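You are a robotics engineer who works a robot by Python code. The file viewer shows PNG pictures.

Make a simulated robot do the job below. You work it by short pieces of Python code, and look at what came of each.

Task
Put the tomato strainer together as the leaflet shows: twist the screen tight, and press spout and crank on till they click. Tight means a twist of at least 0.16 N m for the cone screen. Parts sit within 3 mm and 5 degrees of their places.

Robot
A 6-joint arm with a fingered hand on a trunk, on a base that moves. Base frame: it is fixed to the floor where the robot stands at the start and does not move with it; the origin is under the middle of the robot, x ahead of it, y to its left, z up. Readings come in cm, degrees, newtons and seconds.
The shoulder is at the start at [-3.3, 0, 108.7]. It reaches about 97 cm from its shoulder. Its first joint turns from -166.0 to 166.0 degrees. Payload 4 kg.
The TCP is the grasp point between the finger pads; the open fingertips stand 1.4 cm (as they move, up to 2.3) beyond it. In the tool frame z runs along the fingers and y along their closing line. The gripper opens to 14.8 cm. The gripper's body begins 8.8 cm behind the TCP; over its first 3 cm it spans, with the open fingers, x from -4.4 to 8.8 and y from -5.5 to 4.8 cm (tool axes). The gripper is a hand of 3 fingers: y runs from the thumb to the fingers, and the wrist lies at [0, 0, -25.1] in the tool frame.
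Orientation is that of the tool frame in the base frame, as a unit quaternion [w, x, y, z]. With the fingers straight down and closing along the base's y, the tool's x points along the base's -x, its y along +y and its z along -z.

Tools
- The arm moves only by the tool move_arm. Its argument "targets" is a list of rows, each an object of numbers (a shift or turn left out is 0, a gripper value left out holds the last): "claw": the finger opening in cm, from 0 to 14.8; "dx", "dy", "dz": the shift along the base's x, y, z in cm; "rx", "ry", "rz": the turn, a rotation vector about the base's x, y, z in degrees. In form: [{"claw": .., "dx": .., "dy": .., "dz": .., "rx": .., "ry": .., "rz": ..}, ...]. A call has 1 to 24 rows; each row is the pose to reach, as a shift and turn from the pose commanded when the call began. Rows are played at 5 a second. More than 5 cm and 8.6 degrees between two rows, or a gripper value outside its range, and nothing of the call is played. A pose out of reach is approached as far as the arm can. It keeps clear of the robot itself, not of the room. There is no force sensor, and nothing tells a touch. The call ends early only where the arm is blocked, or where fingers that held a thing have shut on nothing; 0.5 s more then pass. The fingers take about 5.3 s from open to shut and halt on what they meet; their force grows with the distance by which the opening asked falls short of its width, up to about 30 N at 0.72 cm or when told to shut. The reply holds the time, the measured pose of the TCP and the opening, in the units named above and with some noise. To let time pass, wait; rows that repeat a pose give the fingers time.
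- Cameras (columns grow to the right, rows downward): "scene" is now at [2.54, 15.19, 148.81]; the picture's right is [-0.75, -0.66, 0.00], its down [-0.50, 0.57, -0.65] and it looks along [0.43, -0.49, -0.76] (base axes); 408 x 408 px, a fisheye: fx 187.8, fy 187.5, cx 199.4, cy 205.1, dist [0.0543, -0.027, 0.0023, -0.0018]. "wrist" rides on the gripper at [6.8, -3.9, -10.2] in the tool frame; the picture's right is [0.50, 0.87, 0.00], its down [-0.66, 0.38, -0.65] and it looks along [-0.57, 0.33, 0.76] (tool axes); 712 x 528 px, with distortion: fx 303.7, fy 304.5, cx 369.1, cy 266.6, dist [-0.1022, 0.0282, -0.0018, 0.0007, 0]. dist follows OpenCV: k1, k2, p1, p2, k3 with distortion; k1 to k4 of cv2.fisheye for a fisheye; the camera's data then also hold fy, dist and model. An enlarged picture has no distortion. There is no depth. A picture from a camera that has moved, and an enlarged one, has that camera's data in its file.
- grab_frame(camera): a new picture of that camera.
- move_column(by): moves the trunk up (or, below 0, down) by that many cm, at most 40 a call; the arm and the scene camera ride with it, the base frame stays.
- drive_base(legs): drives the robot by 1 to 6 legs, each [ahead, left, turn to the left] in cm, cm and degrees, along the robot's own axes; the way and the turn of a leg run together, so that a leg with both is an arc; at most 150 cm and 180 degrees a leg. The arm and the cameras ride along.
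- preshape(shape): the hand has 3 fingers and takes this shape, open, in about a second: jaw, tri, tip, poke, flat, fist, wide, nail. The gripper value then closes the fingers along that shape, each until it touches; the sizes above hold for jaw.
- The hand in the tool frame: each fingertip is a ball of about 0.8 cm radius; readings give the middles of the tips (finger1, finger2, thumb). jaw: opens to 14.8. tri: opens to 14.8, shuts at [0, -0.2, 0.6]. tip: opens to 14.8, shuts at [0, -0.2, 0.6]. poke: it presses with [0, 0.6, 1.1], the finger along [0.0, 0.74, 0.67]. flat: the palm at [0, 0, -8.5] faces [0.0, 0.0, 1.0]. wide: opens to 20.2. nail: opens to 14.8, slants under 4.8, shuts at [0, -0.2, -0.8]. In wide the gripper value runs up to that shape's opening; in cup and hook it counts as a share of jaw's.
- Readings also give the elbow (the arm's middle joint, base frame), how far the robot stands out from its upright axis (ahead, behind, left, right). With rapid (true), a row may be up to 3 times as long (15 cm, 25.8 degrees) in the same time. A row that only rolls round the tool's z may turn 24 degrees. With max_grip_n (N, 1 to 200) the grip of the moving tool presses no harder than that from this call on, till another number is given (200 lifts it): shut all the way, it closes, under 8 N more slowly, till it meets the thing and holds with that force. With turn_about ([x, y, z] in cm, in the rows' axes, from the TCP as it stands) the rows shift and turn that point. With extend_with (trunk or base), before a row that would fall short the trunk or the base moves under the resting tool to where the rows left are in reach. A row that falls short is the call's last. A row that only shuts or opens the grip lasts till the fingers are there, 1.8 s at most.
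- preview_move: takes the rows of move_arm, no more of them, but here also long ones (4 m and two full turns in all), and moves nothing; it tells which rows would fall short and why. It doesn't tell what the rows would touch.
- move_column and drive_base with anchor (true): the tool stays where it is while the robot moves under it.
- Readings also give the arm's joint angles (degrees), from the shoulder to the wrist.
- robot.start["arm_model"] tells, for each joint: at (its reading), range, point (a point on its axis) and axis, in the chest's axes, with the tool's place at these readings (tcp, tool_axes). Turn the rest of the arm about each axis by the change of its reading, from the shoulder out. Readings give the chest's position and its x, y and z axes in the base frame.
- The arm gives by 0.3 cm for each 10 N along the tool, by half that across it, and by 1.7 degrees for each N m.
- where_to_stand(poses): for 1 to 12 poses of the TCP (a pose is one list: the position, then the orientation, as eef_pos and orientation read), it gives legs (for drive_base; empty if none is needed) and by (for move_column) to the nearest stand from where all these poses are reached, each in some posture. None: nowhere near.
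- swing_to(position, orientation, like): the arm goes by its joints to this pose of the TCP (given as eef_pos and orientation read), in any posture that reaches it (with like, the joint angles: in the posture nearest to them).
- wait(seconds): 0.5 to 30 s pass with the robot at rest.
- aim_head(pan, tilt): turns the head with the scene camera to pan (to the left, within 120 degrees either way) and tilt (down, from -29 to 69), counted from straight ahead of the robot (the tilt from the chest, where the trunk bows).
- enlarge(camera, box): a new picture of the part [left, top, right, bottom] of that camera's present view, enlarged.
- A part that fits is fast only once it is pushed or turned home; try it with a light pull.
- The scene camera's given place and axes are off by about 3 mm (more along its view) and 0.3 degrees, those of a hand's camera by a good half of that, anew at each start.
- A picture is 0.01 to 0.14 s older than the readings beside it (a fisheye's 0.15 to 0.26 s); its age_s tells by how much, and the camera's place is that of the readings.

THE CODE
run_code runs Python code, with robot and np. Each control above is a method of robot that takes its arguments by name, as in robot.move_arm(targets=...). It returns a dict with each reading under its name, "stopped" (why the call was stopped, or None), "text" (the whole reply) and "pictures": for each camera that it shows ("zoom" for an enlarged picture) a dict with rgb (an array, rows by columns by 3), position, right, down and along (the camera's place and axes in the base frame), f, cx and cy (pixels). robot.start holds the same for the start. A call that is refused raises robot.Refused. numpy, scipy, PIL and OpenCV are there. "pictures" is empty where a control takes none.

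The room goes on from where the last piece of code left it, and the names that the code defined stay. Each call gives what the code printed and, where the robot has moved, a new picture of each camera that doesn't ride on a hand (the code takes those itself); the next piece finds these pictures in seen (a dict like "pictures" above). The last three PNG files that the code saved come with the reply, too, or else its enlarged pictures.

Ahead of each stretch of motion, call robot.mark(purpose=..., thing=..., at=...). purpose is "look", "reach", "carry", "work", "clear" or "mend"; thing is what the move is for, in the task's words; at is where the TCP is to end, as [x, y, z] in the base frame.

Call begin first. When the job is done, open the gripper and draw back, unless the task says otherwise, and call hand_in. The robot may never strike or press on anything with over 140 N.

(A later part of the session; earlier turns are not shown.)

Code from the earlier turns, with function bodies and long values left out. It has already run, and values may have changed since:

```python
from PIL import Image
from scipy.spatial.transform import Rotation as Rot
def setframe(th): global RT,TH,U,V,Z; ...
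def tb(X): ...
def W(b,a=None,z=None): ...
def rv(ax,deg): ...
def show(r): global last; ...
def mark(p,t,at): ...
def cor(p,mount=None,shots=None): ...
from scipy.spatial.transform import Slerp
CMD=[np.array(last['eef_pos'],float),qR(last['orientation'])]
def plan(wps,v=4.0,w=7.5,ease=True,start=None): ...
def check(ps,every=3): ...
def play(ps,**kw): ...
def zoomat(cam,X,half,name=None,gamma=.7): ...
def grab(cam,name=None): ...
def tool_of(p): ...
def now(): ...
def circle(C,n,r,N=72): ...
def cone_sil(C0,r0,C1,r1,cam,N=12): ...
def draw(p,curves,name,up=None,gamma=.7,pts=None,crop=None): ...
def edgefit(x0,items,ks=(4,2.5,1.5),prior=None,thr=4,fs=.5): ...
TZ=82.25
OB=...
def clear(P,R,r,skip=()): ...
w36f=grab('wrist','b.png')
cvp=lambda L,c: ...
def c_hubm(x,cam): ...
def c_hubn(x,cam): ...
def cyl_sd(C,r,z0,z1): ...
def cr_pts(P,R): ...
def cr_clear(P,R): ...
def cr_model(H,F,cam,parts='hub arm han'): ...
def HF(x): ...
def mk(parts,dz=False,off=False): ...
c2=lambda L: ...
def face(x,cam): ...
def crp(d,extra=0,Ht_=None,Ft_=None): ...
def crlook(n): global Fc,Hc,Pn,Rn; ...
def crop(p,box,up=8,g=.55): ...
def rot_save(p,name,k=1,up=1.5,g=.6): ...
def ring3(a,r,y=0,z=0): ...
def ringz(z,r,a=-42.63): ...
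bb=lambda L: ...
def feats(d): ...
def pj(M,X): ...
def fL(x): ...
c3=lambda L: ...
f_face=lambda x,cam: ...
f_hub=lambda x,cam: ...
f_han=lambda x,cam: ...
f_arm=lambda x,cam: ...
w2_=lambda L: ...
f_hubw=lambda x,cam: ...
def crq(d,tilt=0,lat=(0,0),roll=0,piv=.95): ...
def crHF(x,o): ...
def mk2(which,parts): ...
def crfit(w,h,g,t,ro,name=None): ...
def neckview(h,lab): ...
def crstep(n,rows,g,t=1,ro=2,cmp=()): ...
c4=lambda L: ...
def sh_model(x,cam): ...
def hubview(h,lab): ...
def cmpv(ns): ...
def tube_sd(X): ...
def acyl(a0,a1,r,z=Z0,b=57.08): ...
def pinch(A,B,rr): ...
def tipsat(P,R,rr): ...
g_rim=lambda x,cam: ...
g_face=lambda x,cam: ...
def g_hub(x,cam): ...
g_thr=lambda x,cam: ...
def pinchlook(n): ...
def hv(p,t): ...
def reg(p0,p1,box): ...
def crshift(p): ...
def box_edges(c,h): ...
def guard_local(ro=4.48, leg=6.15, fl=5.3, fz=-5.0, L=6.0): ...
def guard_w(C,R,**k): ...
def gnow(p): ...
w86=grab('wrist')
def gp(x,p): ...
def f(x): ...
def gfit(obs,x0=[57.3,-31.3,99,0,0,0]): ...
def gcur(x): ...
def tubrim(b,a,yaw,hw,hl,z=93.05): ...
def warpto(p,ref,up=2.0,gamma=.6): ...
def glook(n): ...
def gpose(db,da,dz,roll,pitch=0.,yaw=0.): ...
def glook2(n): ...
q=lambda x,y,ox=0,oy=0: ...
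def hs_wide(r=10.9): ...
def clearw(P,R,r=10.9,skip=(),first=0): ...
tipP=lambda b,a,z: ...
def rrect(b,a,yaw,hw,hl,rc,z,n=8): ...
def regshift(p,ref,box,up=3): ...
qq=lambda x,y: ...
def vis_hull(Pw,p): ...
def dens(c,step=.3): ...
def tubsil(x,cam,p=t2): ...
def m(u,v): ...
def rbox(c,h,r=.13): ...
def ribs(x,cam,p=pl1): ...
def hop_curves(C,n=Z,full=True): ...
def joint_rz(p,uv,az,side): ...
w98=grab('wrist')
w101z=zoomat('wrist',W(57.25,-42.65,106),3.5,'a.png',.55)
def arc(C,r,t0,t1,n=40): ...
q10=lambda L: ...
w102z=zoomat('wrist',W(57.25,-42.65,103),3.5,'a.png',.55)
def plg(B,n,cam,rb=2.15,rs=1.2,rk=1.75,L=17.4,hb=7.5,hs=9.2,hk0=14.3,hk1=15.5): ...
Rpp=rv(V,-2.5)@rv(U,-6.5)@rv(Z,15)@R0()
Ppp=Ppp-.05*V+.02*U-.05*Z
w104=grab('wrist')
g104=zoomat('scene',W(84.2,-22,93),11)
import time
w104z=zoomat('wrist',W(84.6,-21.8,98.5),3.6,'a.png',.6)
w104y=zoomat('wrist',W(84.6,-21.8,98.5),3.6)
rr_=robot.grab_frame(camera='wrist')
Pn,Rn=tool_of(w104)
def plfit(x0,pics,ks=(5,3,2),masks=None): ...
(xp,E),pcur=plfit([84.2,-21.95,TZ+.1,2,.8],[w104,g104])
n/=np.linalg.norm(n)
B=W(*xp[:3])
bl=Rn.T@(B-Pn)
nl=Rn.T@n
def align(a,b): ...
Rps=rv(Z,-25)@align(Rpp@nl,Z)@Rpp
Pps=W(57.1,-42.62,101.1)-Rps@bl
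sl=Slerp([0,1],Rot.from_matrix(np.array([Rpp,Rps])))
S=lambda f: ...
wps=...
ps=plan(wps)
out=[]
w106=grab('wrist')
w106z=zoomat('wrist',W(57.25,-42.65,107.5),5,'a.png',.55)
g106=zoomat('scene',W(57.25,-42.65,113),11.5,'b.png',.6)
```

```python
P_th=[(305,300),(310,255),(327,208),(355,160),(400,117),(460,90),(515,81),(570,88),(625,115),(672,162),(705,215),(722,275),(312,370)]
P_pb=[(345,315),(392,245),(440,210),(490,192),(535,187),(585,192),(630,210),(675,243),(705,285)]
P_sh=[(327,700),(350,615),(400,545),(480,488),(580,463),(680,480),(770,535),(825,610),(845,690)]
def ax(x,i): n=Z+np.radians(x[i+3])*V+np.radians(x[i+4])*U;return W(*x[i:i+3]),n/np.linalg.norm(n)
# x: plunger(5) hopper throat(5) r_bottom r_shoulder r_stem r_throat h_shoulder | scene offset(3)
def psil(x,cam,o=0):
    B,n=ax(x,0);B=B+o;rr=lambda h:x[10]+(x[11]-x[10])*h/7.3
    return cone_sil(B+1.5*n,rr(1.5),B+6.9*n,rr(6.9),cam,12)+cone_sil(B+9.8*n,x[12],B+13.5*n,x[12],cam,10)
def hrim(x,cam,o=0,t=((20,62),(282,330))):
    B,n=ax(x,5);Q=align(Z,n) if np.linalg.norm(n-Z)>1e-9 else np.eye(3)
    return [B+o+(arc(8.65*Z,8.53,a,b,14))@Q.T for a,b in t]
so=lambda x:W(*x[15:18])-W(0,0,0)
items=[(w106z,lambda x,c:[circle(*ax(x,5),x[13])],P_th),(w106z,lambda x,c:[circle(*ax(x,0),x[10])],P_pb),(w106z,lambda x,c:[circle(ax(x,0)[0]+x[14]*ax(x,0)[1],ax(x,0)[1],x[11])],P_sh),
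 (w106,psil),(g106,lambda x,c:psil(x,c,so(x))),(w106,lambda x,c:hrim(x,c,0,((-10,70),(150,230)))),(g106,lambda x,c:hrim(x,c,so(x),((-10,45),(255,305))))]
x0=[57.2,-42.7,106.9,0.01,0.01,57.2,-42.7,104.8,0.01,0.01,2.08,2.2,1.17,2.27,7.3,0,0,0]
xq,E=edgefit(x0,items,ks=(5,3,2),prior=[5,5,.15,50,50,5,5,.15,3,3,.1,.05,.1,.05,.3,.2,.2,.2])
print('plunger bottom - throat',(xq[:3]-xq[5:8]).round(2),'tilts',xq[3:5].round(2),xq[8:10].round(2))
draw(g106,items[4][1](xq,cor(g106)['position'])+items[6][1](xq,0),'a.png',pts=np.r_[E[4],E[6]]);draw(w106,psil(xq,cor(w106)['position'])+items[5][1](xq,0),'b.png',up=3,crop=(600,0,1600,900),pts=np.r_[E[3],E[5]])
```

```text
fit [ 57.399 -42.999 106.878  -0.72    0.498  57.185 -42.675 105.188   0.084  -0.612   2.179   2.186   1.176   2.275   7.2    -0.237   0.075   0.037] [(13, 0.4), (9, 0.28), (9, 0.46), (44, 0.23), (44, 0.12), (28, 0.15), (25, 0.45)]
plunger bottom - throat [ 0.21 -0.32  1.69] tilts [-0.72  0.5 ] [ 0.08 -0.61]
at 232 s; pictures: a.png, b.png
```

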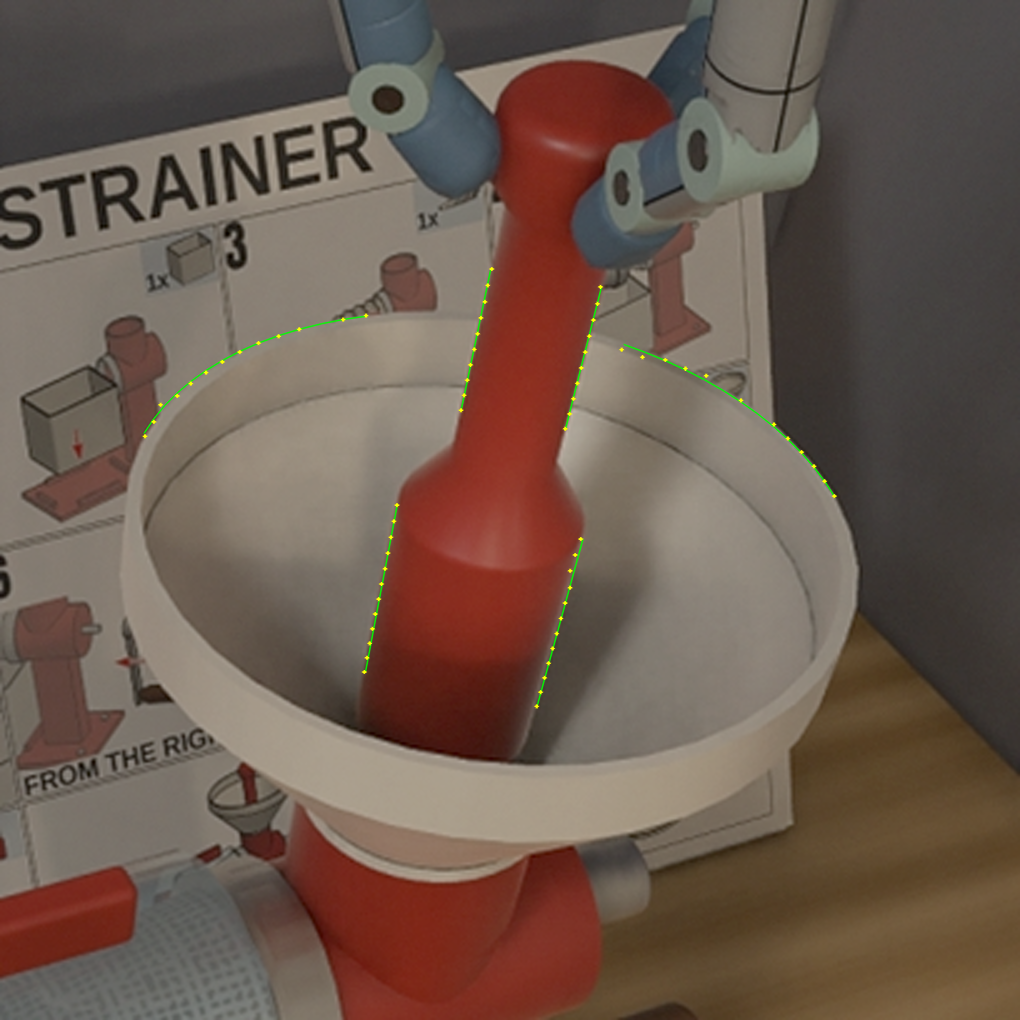

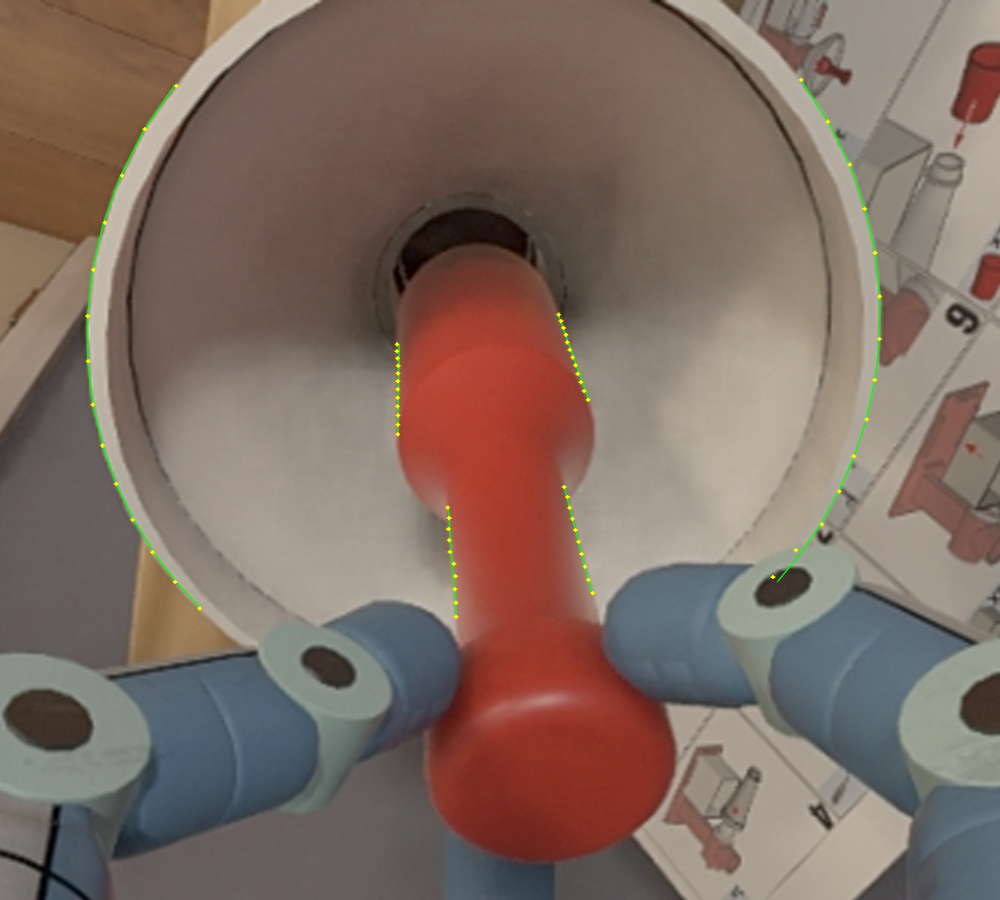

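```python
Pb,Rb=CMD[0].copy(),CMD[1].copy();piv=ax(xq,0)[0]-tool_of(w106)[0]
ps=[gpose(-.15,.2,-.35,.5,.5),gpose(-.19,.25,-.9,.7,.7),gpose(-.19,.25,-1.45,.7,.7),gpose(-.19,.25,-2.0,.7,.7),gpose(-.19,.25,-2.7,.7,.7)]
ps2=[gpose(-.19,.25,-d,.7,.7) for d in (3.5,4.3,4.9,5.3)]
mark('carry','plunger',ps2[-1][0]);r=play(ps);Pn,Rn=now();w107=grab('wrist')
dk=np.abs(w107['rgb'][215:300,335:435].astype(float)/w107['rgb'][215:300,335:435].mean()-w106['rgb'][215:300,335:435]/w106['rgb'][215:300,335:435].mean()).mean();print('knob change',dk)
if not r['stopped'] and r['eef_pos'][2]-CMD[0][2]<.25 and dk<.1:
    r=play(ps2);now()
w108=grab('wrist');w108z=zoomat('wrist',W(57.25,-42.65,106),5,'a.png',.55);g108=zoomat('scene',W(57.25,-42.65,111),11.5,'b.png',.6)
Image.fromarray(np.dstack([draw(w106,[],None)[...,1],draw(w108,[],None)[...,1],draw(w108,[],None)[...,1]]).astype(np.uint8)).save('c.png')
```

```text
t 233.9 stopped None tcp(b,a,z) [ 56.44 -42.67 120.81] rot [-3.7 -6.9 -9.7] w 2.92 q [14.3, -5.6, 0.0, 93.1, -0.2, 75.9, -4.7]
  tips [[2.23, 1.28, 0.49], [-2.31, 1.26, 0.56], [-0.02, -1.53, 0.51]] base [5.7, -35.88, -19.0] chest [0.04, -33.5, 109.15]
  err [ 0.04 -0.12 -0.03] [-0.35 -0.05  0.24]
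  cam-tcp [ 56.44 -42.69 120.88] err [ 0.04 -0.14  0.03] [-0.35 -0.22  0.21]
knob change 0.11546146790250043
at 234 s; pictures: scene, a.png, b.png, c.png
```

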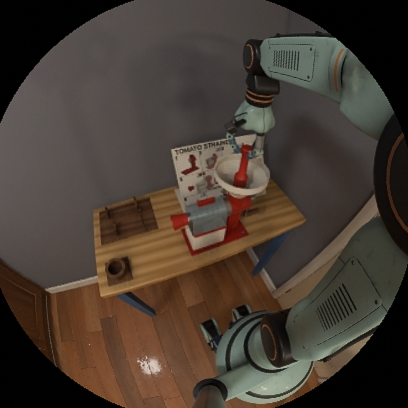

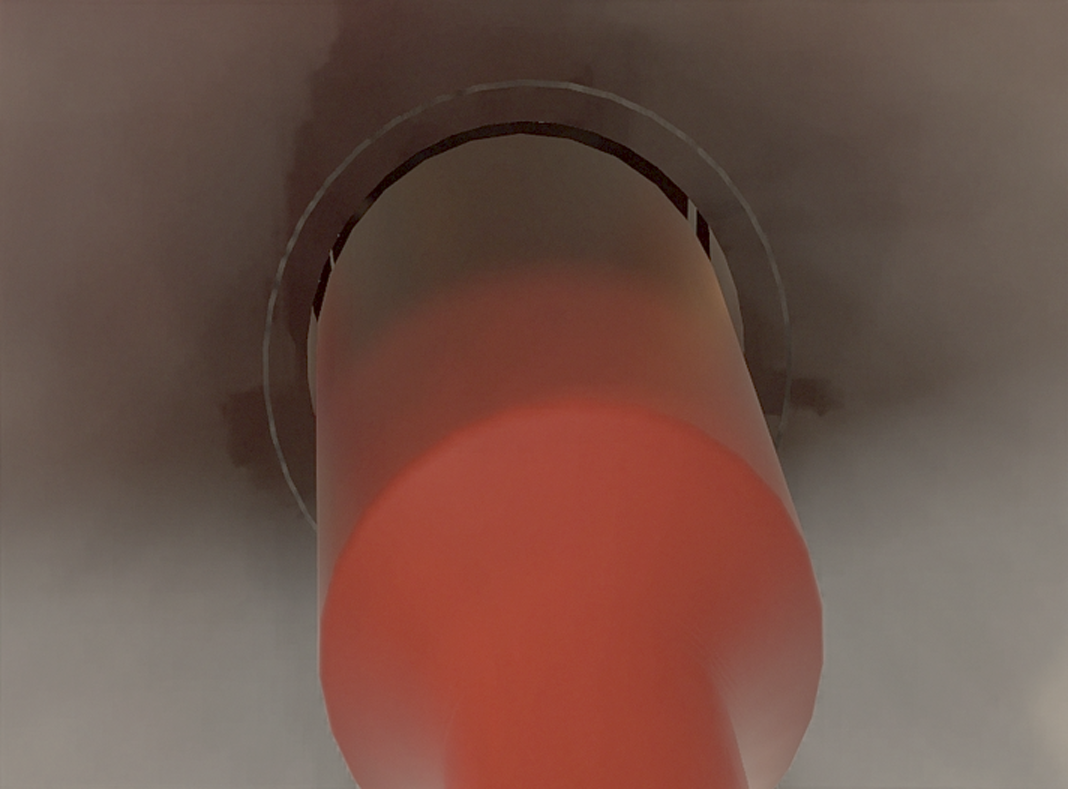

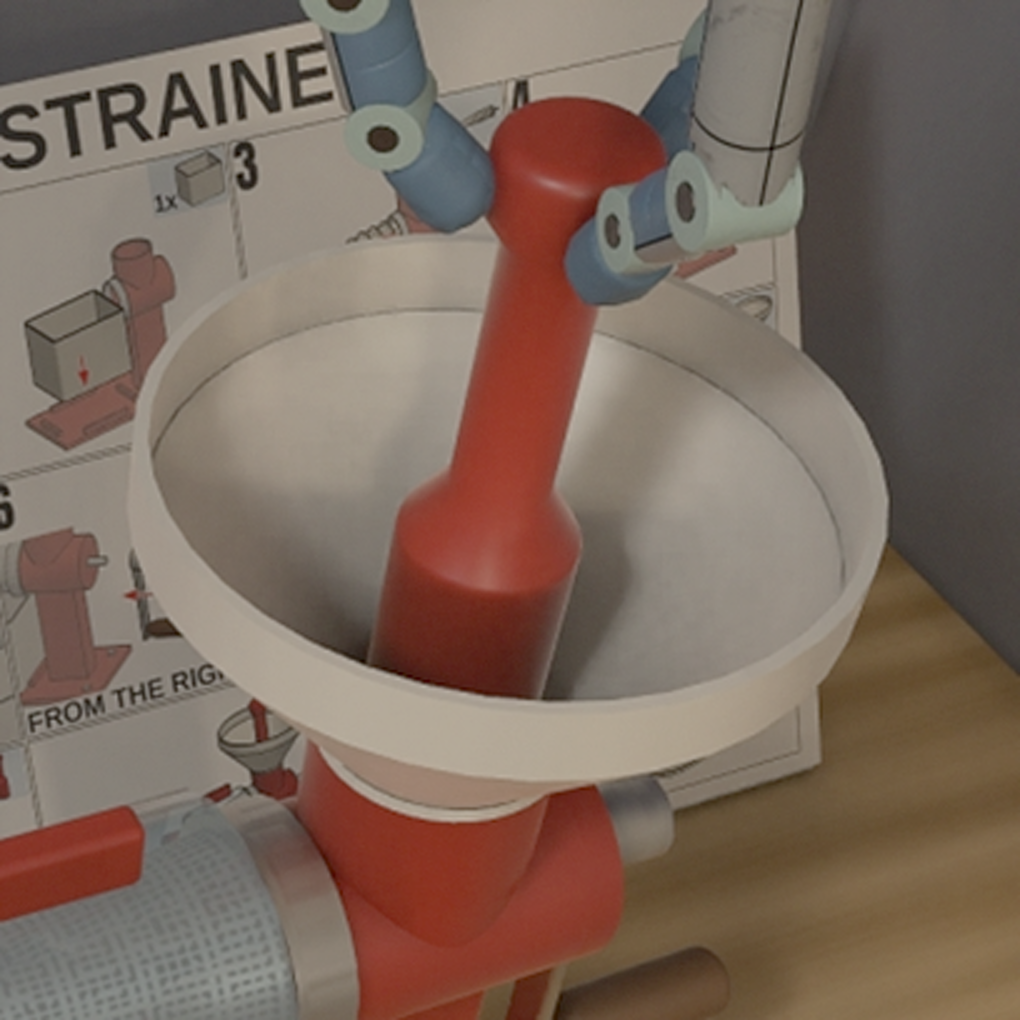

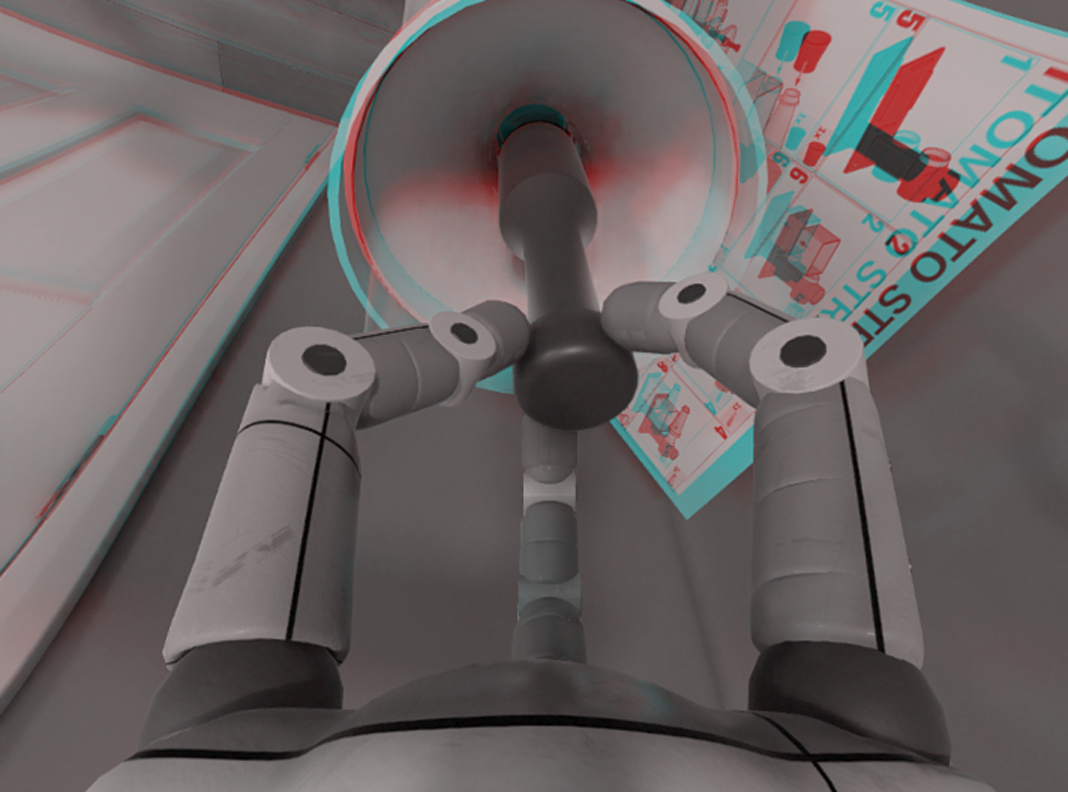

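```python
ps2=[gpose(-.17,.28,-d,.7,.7) for d in (3.3,4.1,4.8,5.35,5.7)]
mark('carry','plunger',ps2[-1][0]);r=play(ps2);now()
w109=grab('wrist');w109z=zoomat('wrist',W(57.25,-42.65,106),5,'a.png',.55);g109=zoomat('scene',W(57.25,-42.65,111),11.5,'b.png',.6)
Image.fromarray(np.dstack([draw(w108,[],None)[...,1],draw(w109,[],None)[...,1],draw(w109,[],None)[...,1]]).astype(np.uint8)).save('c.png')
```

```text
t 235.4 stopped None tcp(b,a,z) [ 56.57 -42.52 117.77] rot [-3.6 -7.  -9.7] w 2.91 q [14.0, -5.2, 0.0, 97.7, -0.2, 71.0, -4.3]
  tips [[2.23, 1.28, 0.49], [-2.26, 1.39, 0.46], [-0.02, -1.53, 0.51]] base [5.7, -35.88, -19.0] chest [0.04, -33.5, 109.15]
  err [ 0.16  0.   -0.07] [-0.26 -0.12  0.25]
  cam-tcp [ 56.42 -42.64 117.81] err [ 0.   -0.13 -0.04] [-0.27 -0.09  0.1 ]
at 235 s; pictures: scene, a.png, b.png, c.png
```

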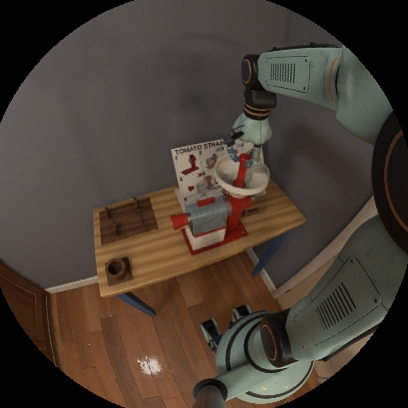

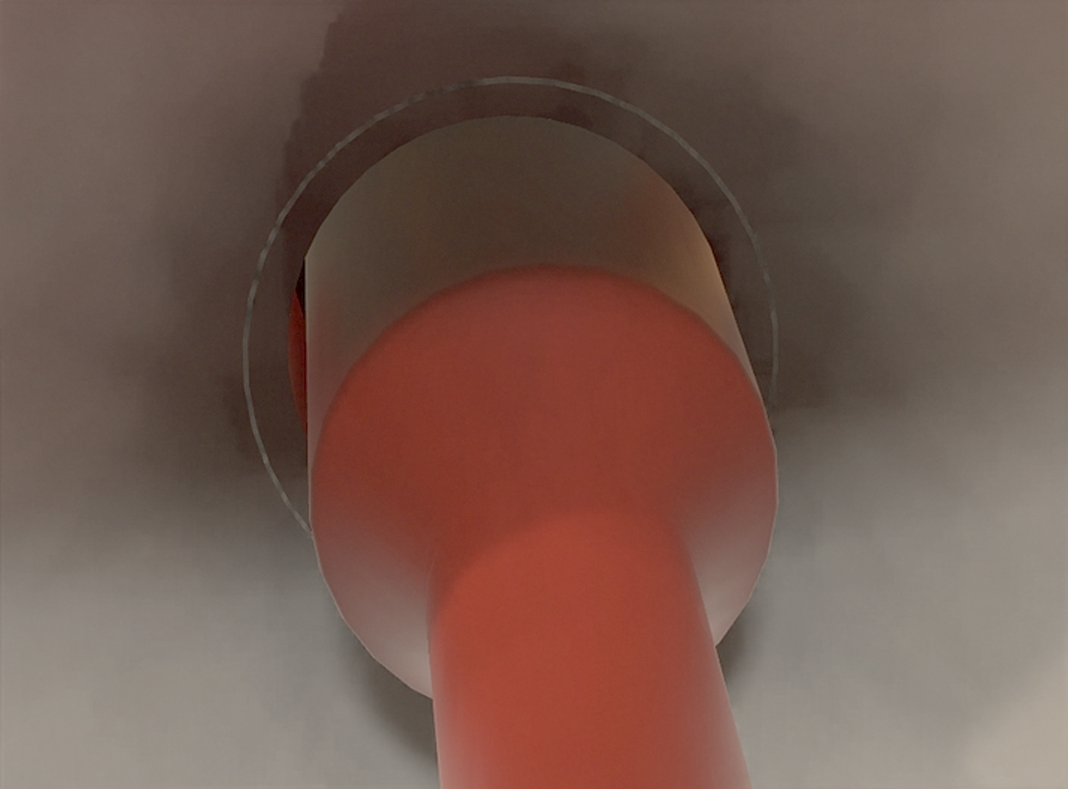

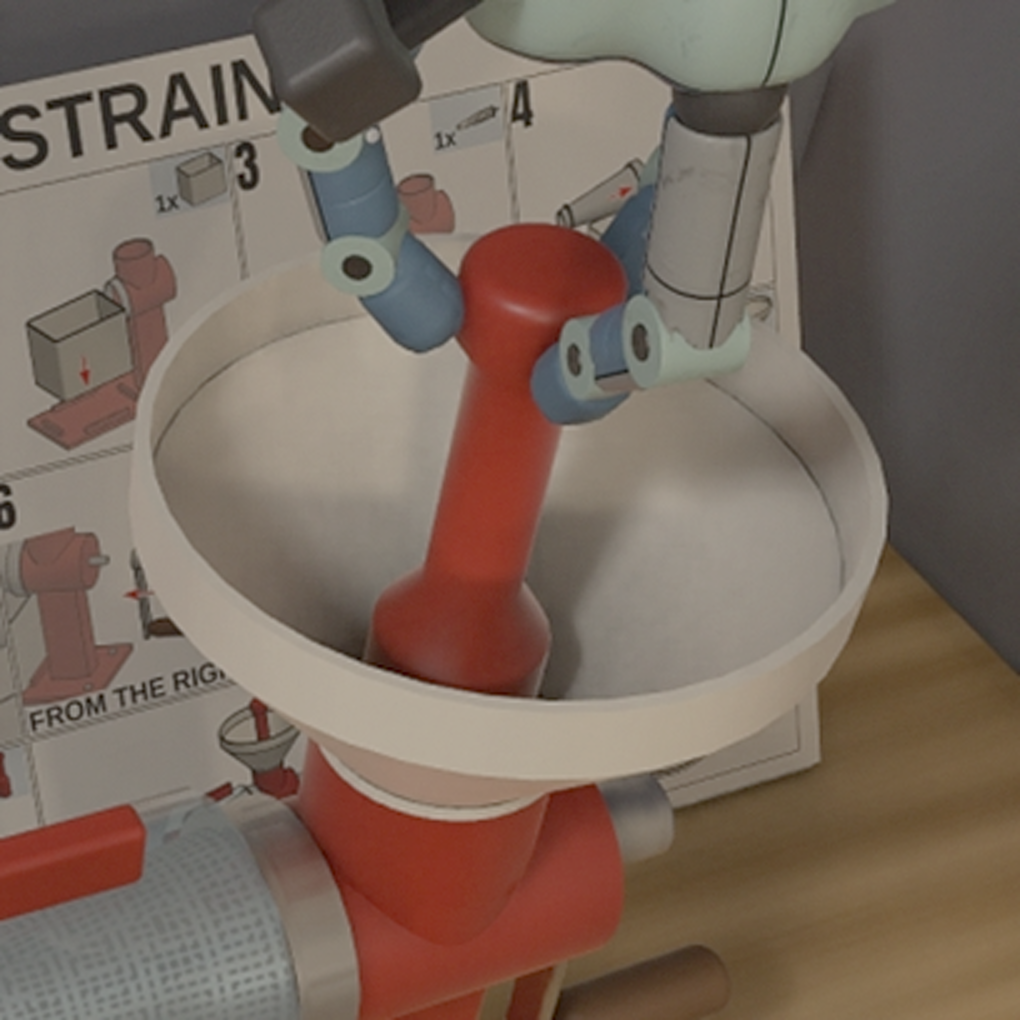

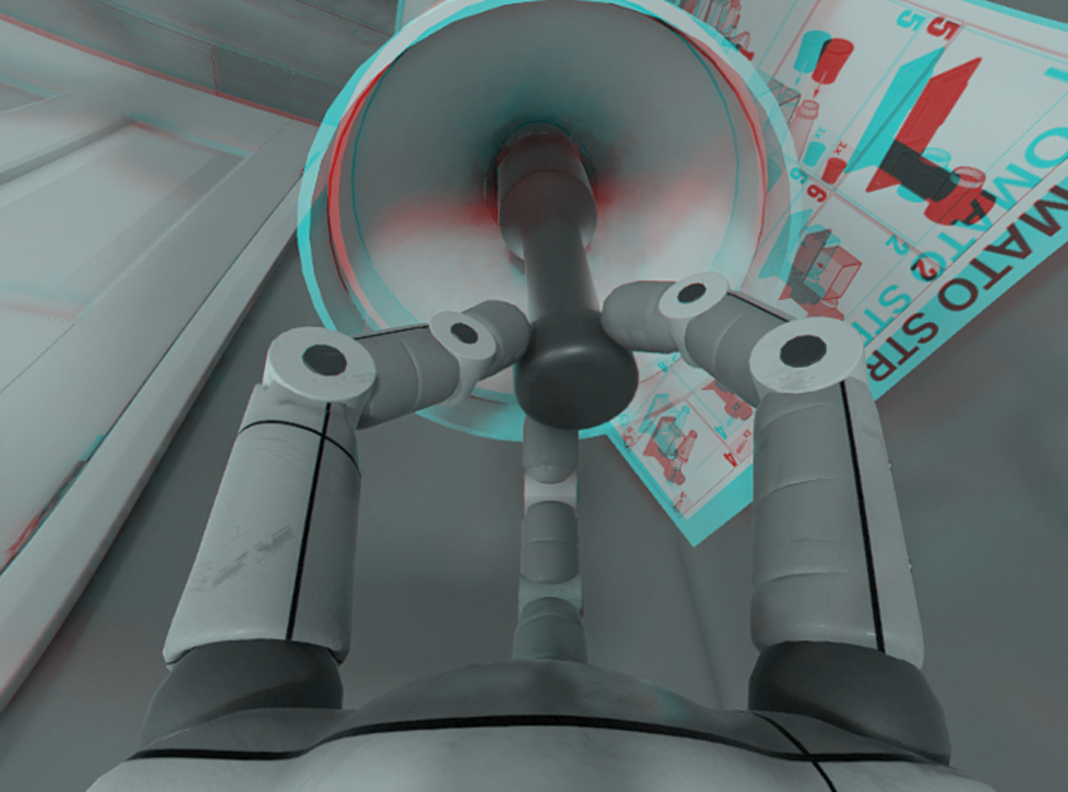

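```python
Pe,Re,_=gpose(-.19,.28,-5.95,.7,.7)
mark('carry','plunger',Pe);r=play([(Pe,Re,None)]);now()
g110=zoomat('scene',W(57.25,-42.65,111),11.5)
mark('clear','plunger',Pe);r=play([(Pe,Re,6.5)]);now()
w111=grab('wrist','c.png');w111z=zoomat('wrist',W(57.25,-42.65,106),5,'a.png',.55);g111=zoomat('scene',W(57.25,-42.65,111),11.5)
Image.fromarray(np.hstack([warpto(p,g109,2.5)[150:900,300:720] for p in (g109,g110,g111)])).save('b.png')
```

```text
t 236.1 stopped None tcp(b,a,z) [ 56.4  -42.48 117.53] rot [-3.6 -7.  -9.7] w 2.99 q [14.0, -5.2, 0.0, 98.1, -0.2, 70.6, -4.3]
  tips [[2.23, 1.28, 0.49], [-2.26, 1.39, 0.46], [-0.02, -1.53, 0.51]] base [5.7, -35.88, -19.0] chest [0.04, -33.5, 109.15]
  err [ 0.    0.04 -0.06] [-0.26 -0.12  0.25]
  cam-tcp [ 56.58 -42.56 117.69] err [ 0.18 -0.05  0.1 ] [-0.21 -0.15  0.11]
t 237.3 stopped None tcp(b,a,z) [ 56.41 -42.49 117.57] rot [-3.8 -7.  -9.7] w 6.53 q [13.9, -5.2, 0.0, 98.0, -0.3, 70.6, -4.3]
  tips [[3.61, 2.07, 0.68], [-3.6, 2.04, 0.61], [-0.06, -4.01, 0.56]] base [5.7, -35.88, -19.0] chest [0.03, -33.5, 109.15]
  err [ 0.01  0.03 -0.02] [-0.43 -0.13  0.24]
  cam-tcp [ 56.57 -42.58 117.73] err [ 0.18 -0.06  0.14] [-0.28 -0.2   0.11]
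at 237 s; pictures: scene, c.png, a.png, b.png
```

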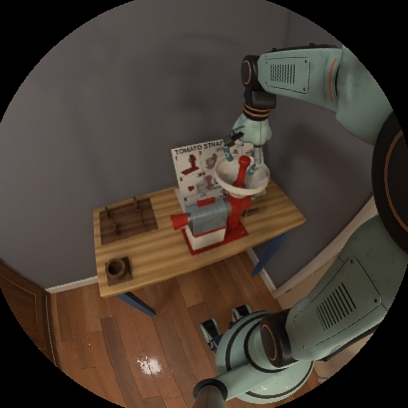

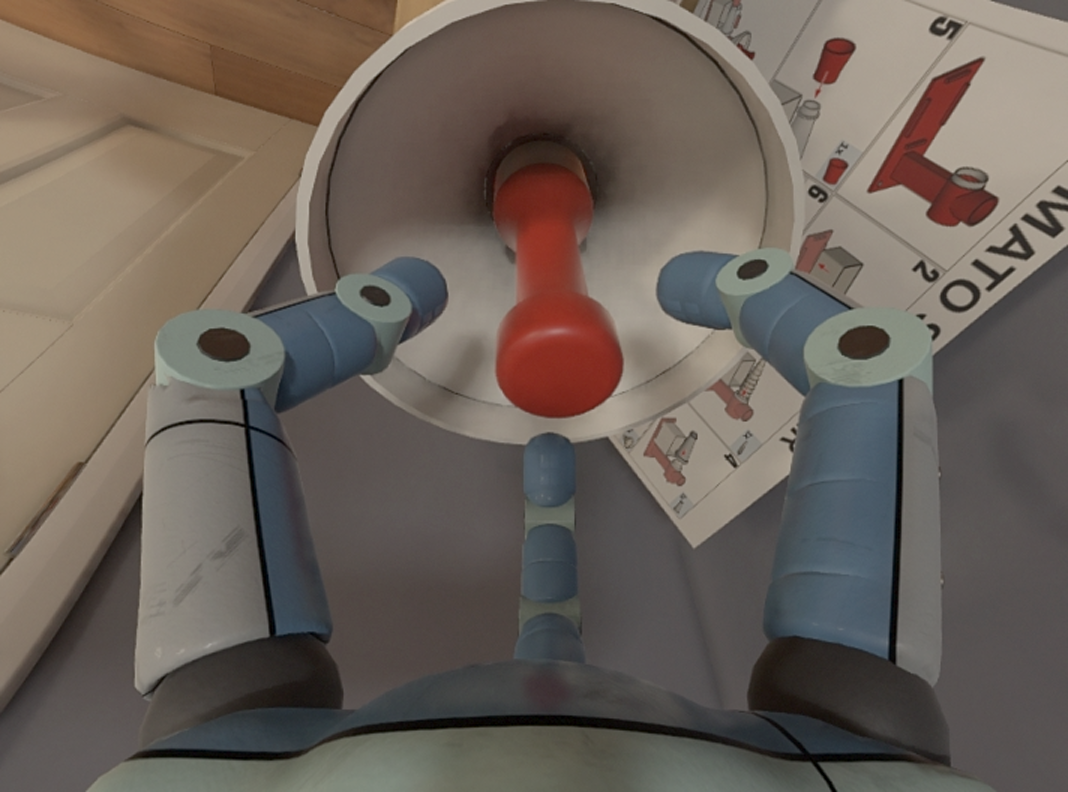

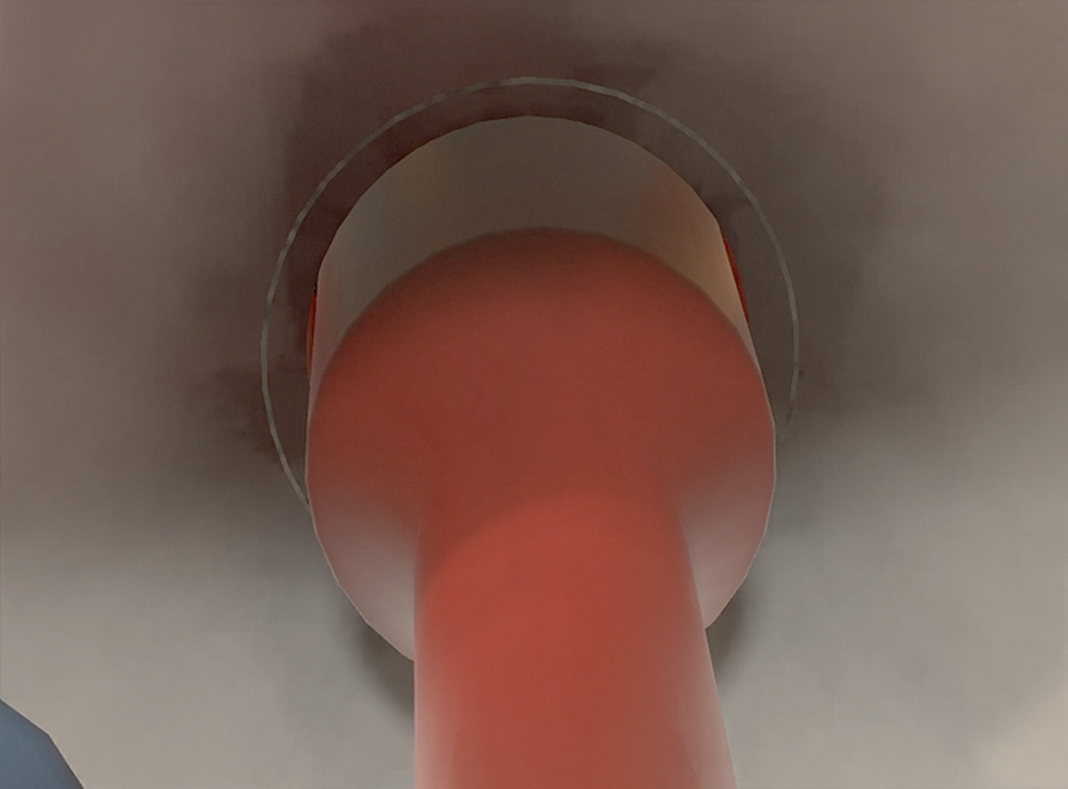

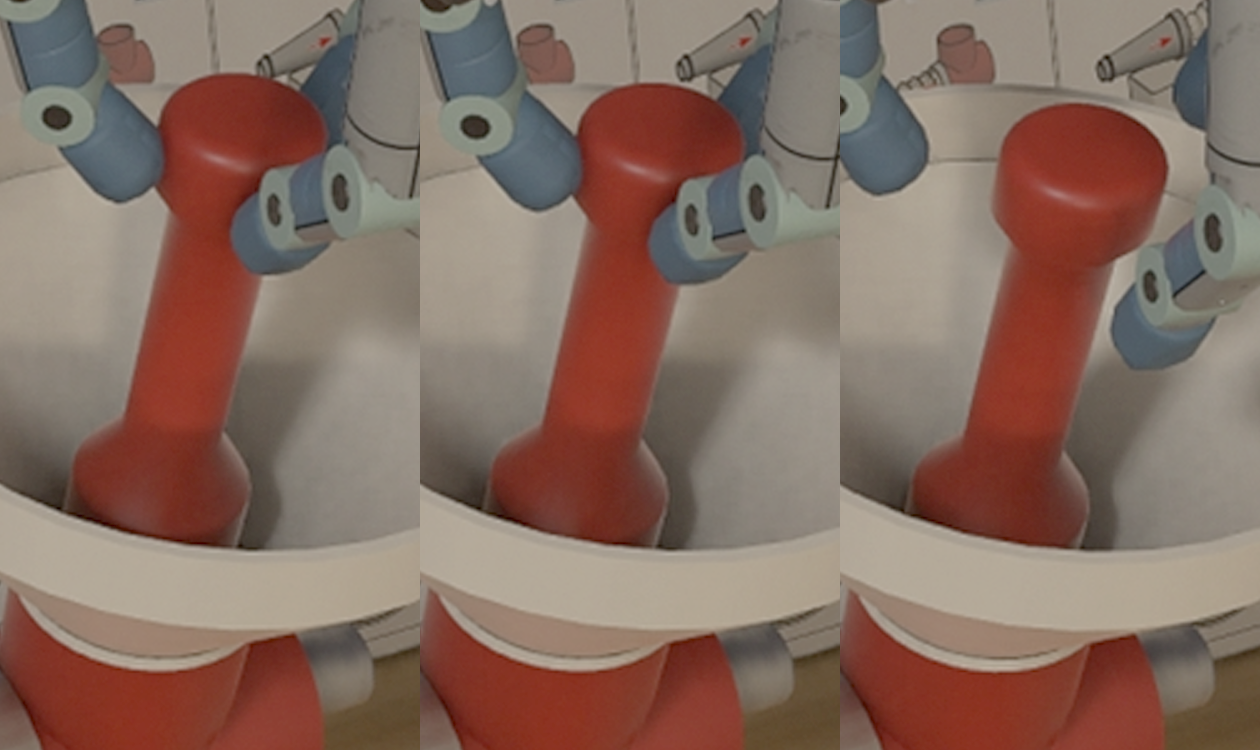

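```python
g111k=zoomat('scene',W(57.25,-42.65,112),9.5);w111k=zoomat('wrist',W(57,-42.5,117),3.5)
P_th=[(307,340),(318,275),(345,222),(400,163),(460,128),(530,115),(600,128),(660,160),(715,215),(742,280),(749,320)]
P_sh=[(307,450),(322,375),(370,305),(440,252),(540,227),(640,250),(710,305),(760,375),(775,460),(755,575),(330,565)]
def psil2(x,cam,o=0,body=(5.2,6.9),stem=(9.8,13.5)):
    B,n=ax(x,0);B=B+o
    return cone_sil(B+body[0]*n,x[11],B+body[1]*n,x[11],cam,6)+cone_sil(B+stem[0]*n,x[12],B+stem[1]*n,x[12],cam,10)
def knob(x,cam,p,o=0):
    B,n=ax(x,0);B=B+o;pts=np.concatenate([circle(B+(17.4-.35+.35*np.sin(t))*n,n,x[10]-.35+.35*np.cos(t),48) for t in np.radians([0,25,45,65,90])]+[circle(B+15.7*n,n,x[10],48)])
    c=dens(vis_hull(pts,p),.25);keep=(c-B)@n>16.3;i=np.argmin(keep);c=np.roll(c,-i,0);keep=np.roll(keep,-i);return [c[keep]]
def hrim2(x,o,t,r=8.53,h=8.65):
    B,n=ax(x,5);Q=align(Z,n);return [B+o+(arc(h*Z,r,a,b,16))@Q.T for a,b in t]
items=[(w111z,lambda x,c:[circle(*ax(x,5),x[13])],P_th),(w111z,lambda x,c:[circle(ax(x,0)[0]+x[14]*ax(x,0)[1],ax(x,0)[1],x[11])],P_sh),
 (w111k,lambda x,c:knob(x,c,w111k)),(g111k,lambda x,c:psil2(x,c,so(x))+knob(x,c,g111k,so(x))),
 (w111,lambda x,c:hrim2(x,0,((25,70),(150,190),(240,280),(300,335)))),(g111,lambda x,c:hrim2(x,so(x),((30,55),(250,280)))+hrim2(x,so(x),((80,215),),h=6.7)),
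 (g111,lambda x,c:cone_sil(W(x[18],x[19],102.2)+so(x),3.2,W(x[18],x[19],103.8)+so(x),3.2,c,8)+hrim2(x,so(x),((95,200),),r=x[20],h=-.45))]
x0=[57.2,-42.7,100.9,-1.2,.7,57.3,-42.7,105.0,0.01,0.01,1.78,2.18,1.17,2.27,7.4,0,0,0,57.3,-42.7,3.15]
xf,E=edgefit(x0,items,ks=(9,5,3,2),prior=[5,5,2,50,50,5,5,1,3,3,.05,.03,.05,.03,.3,.15,.15,.15,.05,1,.1])
Bq,nq=ax(xf,0);Bh,nh=ax(xf,5)
for h in (0,4,8.7,17.4):
    d=Bq+h*nq-Bh;print(h,'off hopper axis',tb(d-(d@nh)*nh).round(2),'off vertical',tb(d).round(2))
print('top above rim',round((Bq+17.4*nq-Bh)@nh-8.65,2))
draw(g111k,items[3][1](xf,cor(g111k)['position']),'a.png',pts=E[3]);draw(w111k,items[2][1](xf,0),'b.png',pts=E[2]);draw(g111,items[5][1](xf,0)+items[6][1](xf,cor(g111)['position']),'c.png',pts=np.r_[E[5],E[6]])
```

```text
fit [ 57.397 -42.709 100.85   -1.777   0.568  57.283 -42.709 105.067   0.083  -0.163   1.794   2.198   1.172   2.357   6.825  -0.171  -0.092  -0.028  57.17
 -42.452   3.196] [(11, 2.04), (11, 0.41), (36, 0.26), (63, 0.19), (63, 0.14), (46, 0.17), (32, 0.14)]
0 off hopper axis [ 0.12 -0.01 -0.  ] off vertical [ 0.11  0.   -4.22]
4 off hopper axis [-0.01  0.04  0.  ] off vertical [-0.01  0.04 -0.22]
8.7 off hopper axis [-0.16  0.1   0.  ] off vertical [-0.15  0.09  4.48]
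17.4 off hopper axis [-0.44  0.21  0.  ] off vertical [-0.42  0.17 13.17]
top above rim 4.52
at 237 s; pictures: a.png, b.png, c.png
```

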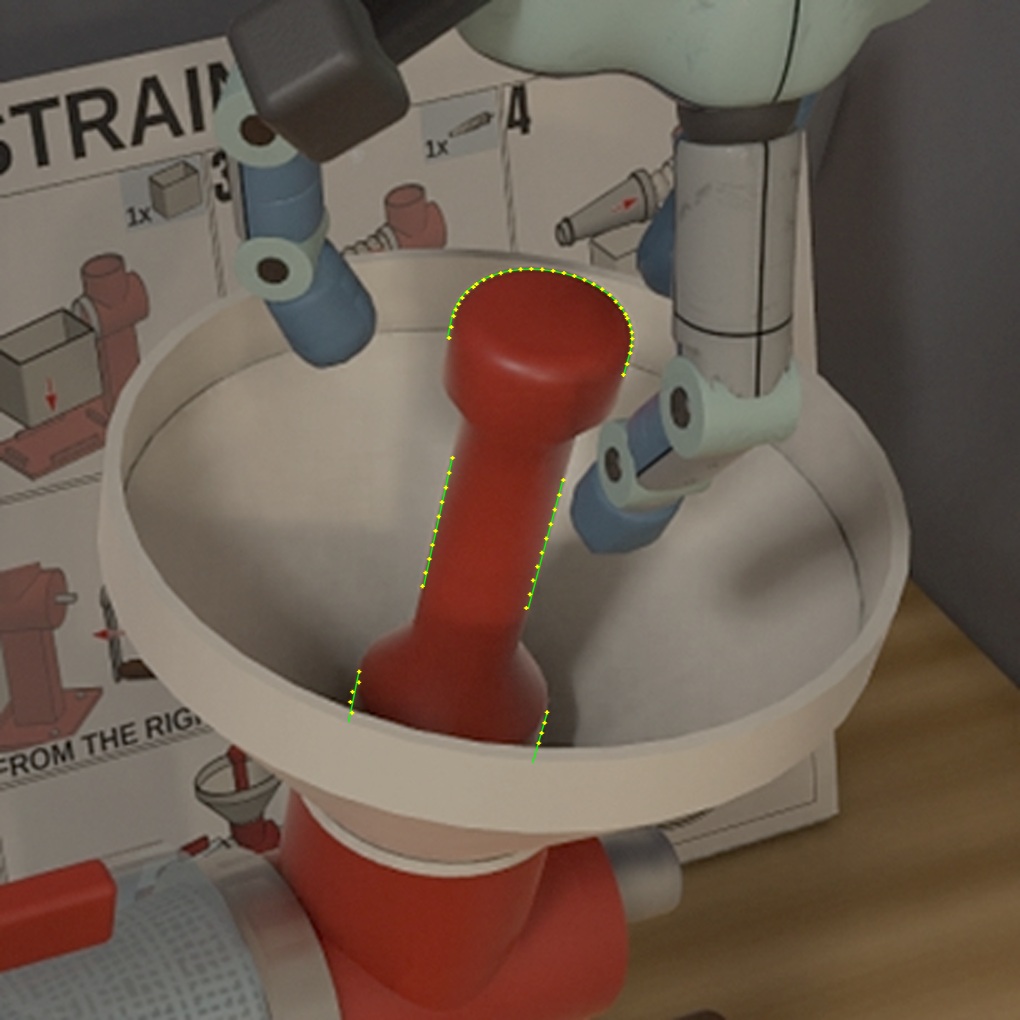

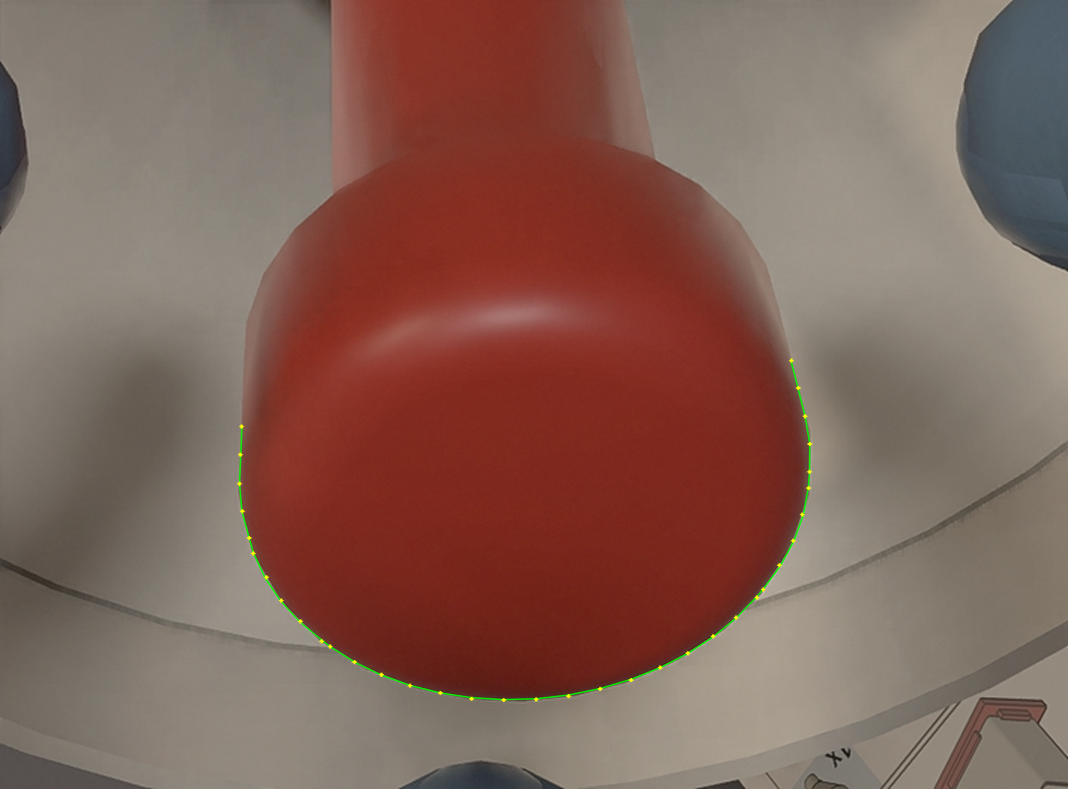

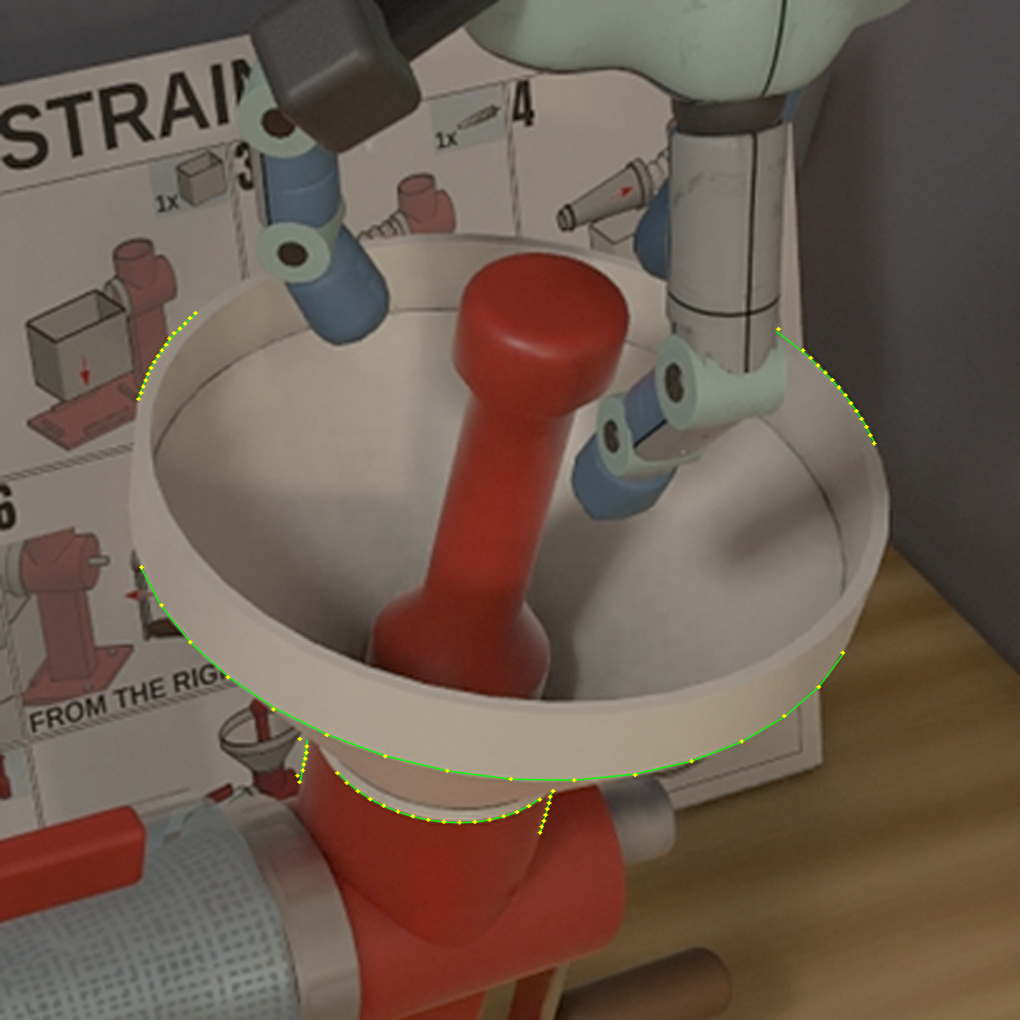

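```python
R101=[(345,318),(372,372),(410,415),(440,436),(488,456),(540,462),(598,451),(650,423),(698,376),(737,308)]
R102=[(280,305),(290,375),(312,445),(348,506),(400,553),(468,586),(537,593),(605,580),(668,545),(722,490),(762,425),(785,360),(793,315)]
R78=[(968,312),(1000,345),(1018,390),(1022,430),(1010,470),(985,515),(945,550),(890,570),(840,573),(800,562)]
xr,E=edgefit([57.3,-42.75,101.1,1.9],[(w101z,lambda x,c:[circle(W(*x[:3]),Z,x[3])],R101),(w102z,lambda x,c:[circle(W(*x[:3]),Z,x[3])],R102),(w78,lambda x,c:[circle(W(*x[:3]),Z,x[3])],R78)],ks=(4,))
for p,P_ in((w101z,R101),(w102z,R102),(w78,R78),(w106z,[(327,215),(337,255),(352,297),(679,175),(679,205),(675,238)])): edgefit(xr[:2],[(p,lambda x,c:[circle(W(x[0],x[1],xr[2]),Z,xr[3])],P_)],ks=(4,))
draw(w78,[circle(W(*xr[:3]),Z,xr[3])],'a.png',gamma=.5,up=3,crop=(1450,450,2136,1500))
Image.fromarray(np.hstack([draw(w98,[],None,up=12,crop=(4500,4450,5150,5400)),draw(w86,[],None,up=6,crop=(3400,750,4272,1700))])).save('b.png')
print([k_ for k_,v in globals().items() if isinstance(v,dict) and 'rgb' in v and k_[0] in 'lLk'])
lfz=zoomat('scene',W(72,-47,89),8,'c.png')
```

```text
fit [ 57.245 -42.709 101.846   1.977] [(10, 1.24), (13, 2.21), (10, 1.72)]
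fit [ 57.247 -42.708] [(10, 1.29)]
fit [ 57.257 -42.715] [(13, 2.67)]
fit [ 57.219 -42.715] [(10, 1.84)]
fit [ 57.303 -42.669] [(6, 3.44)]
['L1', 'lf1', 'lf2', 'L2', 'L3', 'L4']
at 237 s; pictures: a.png, b.png, c.png
```

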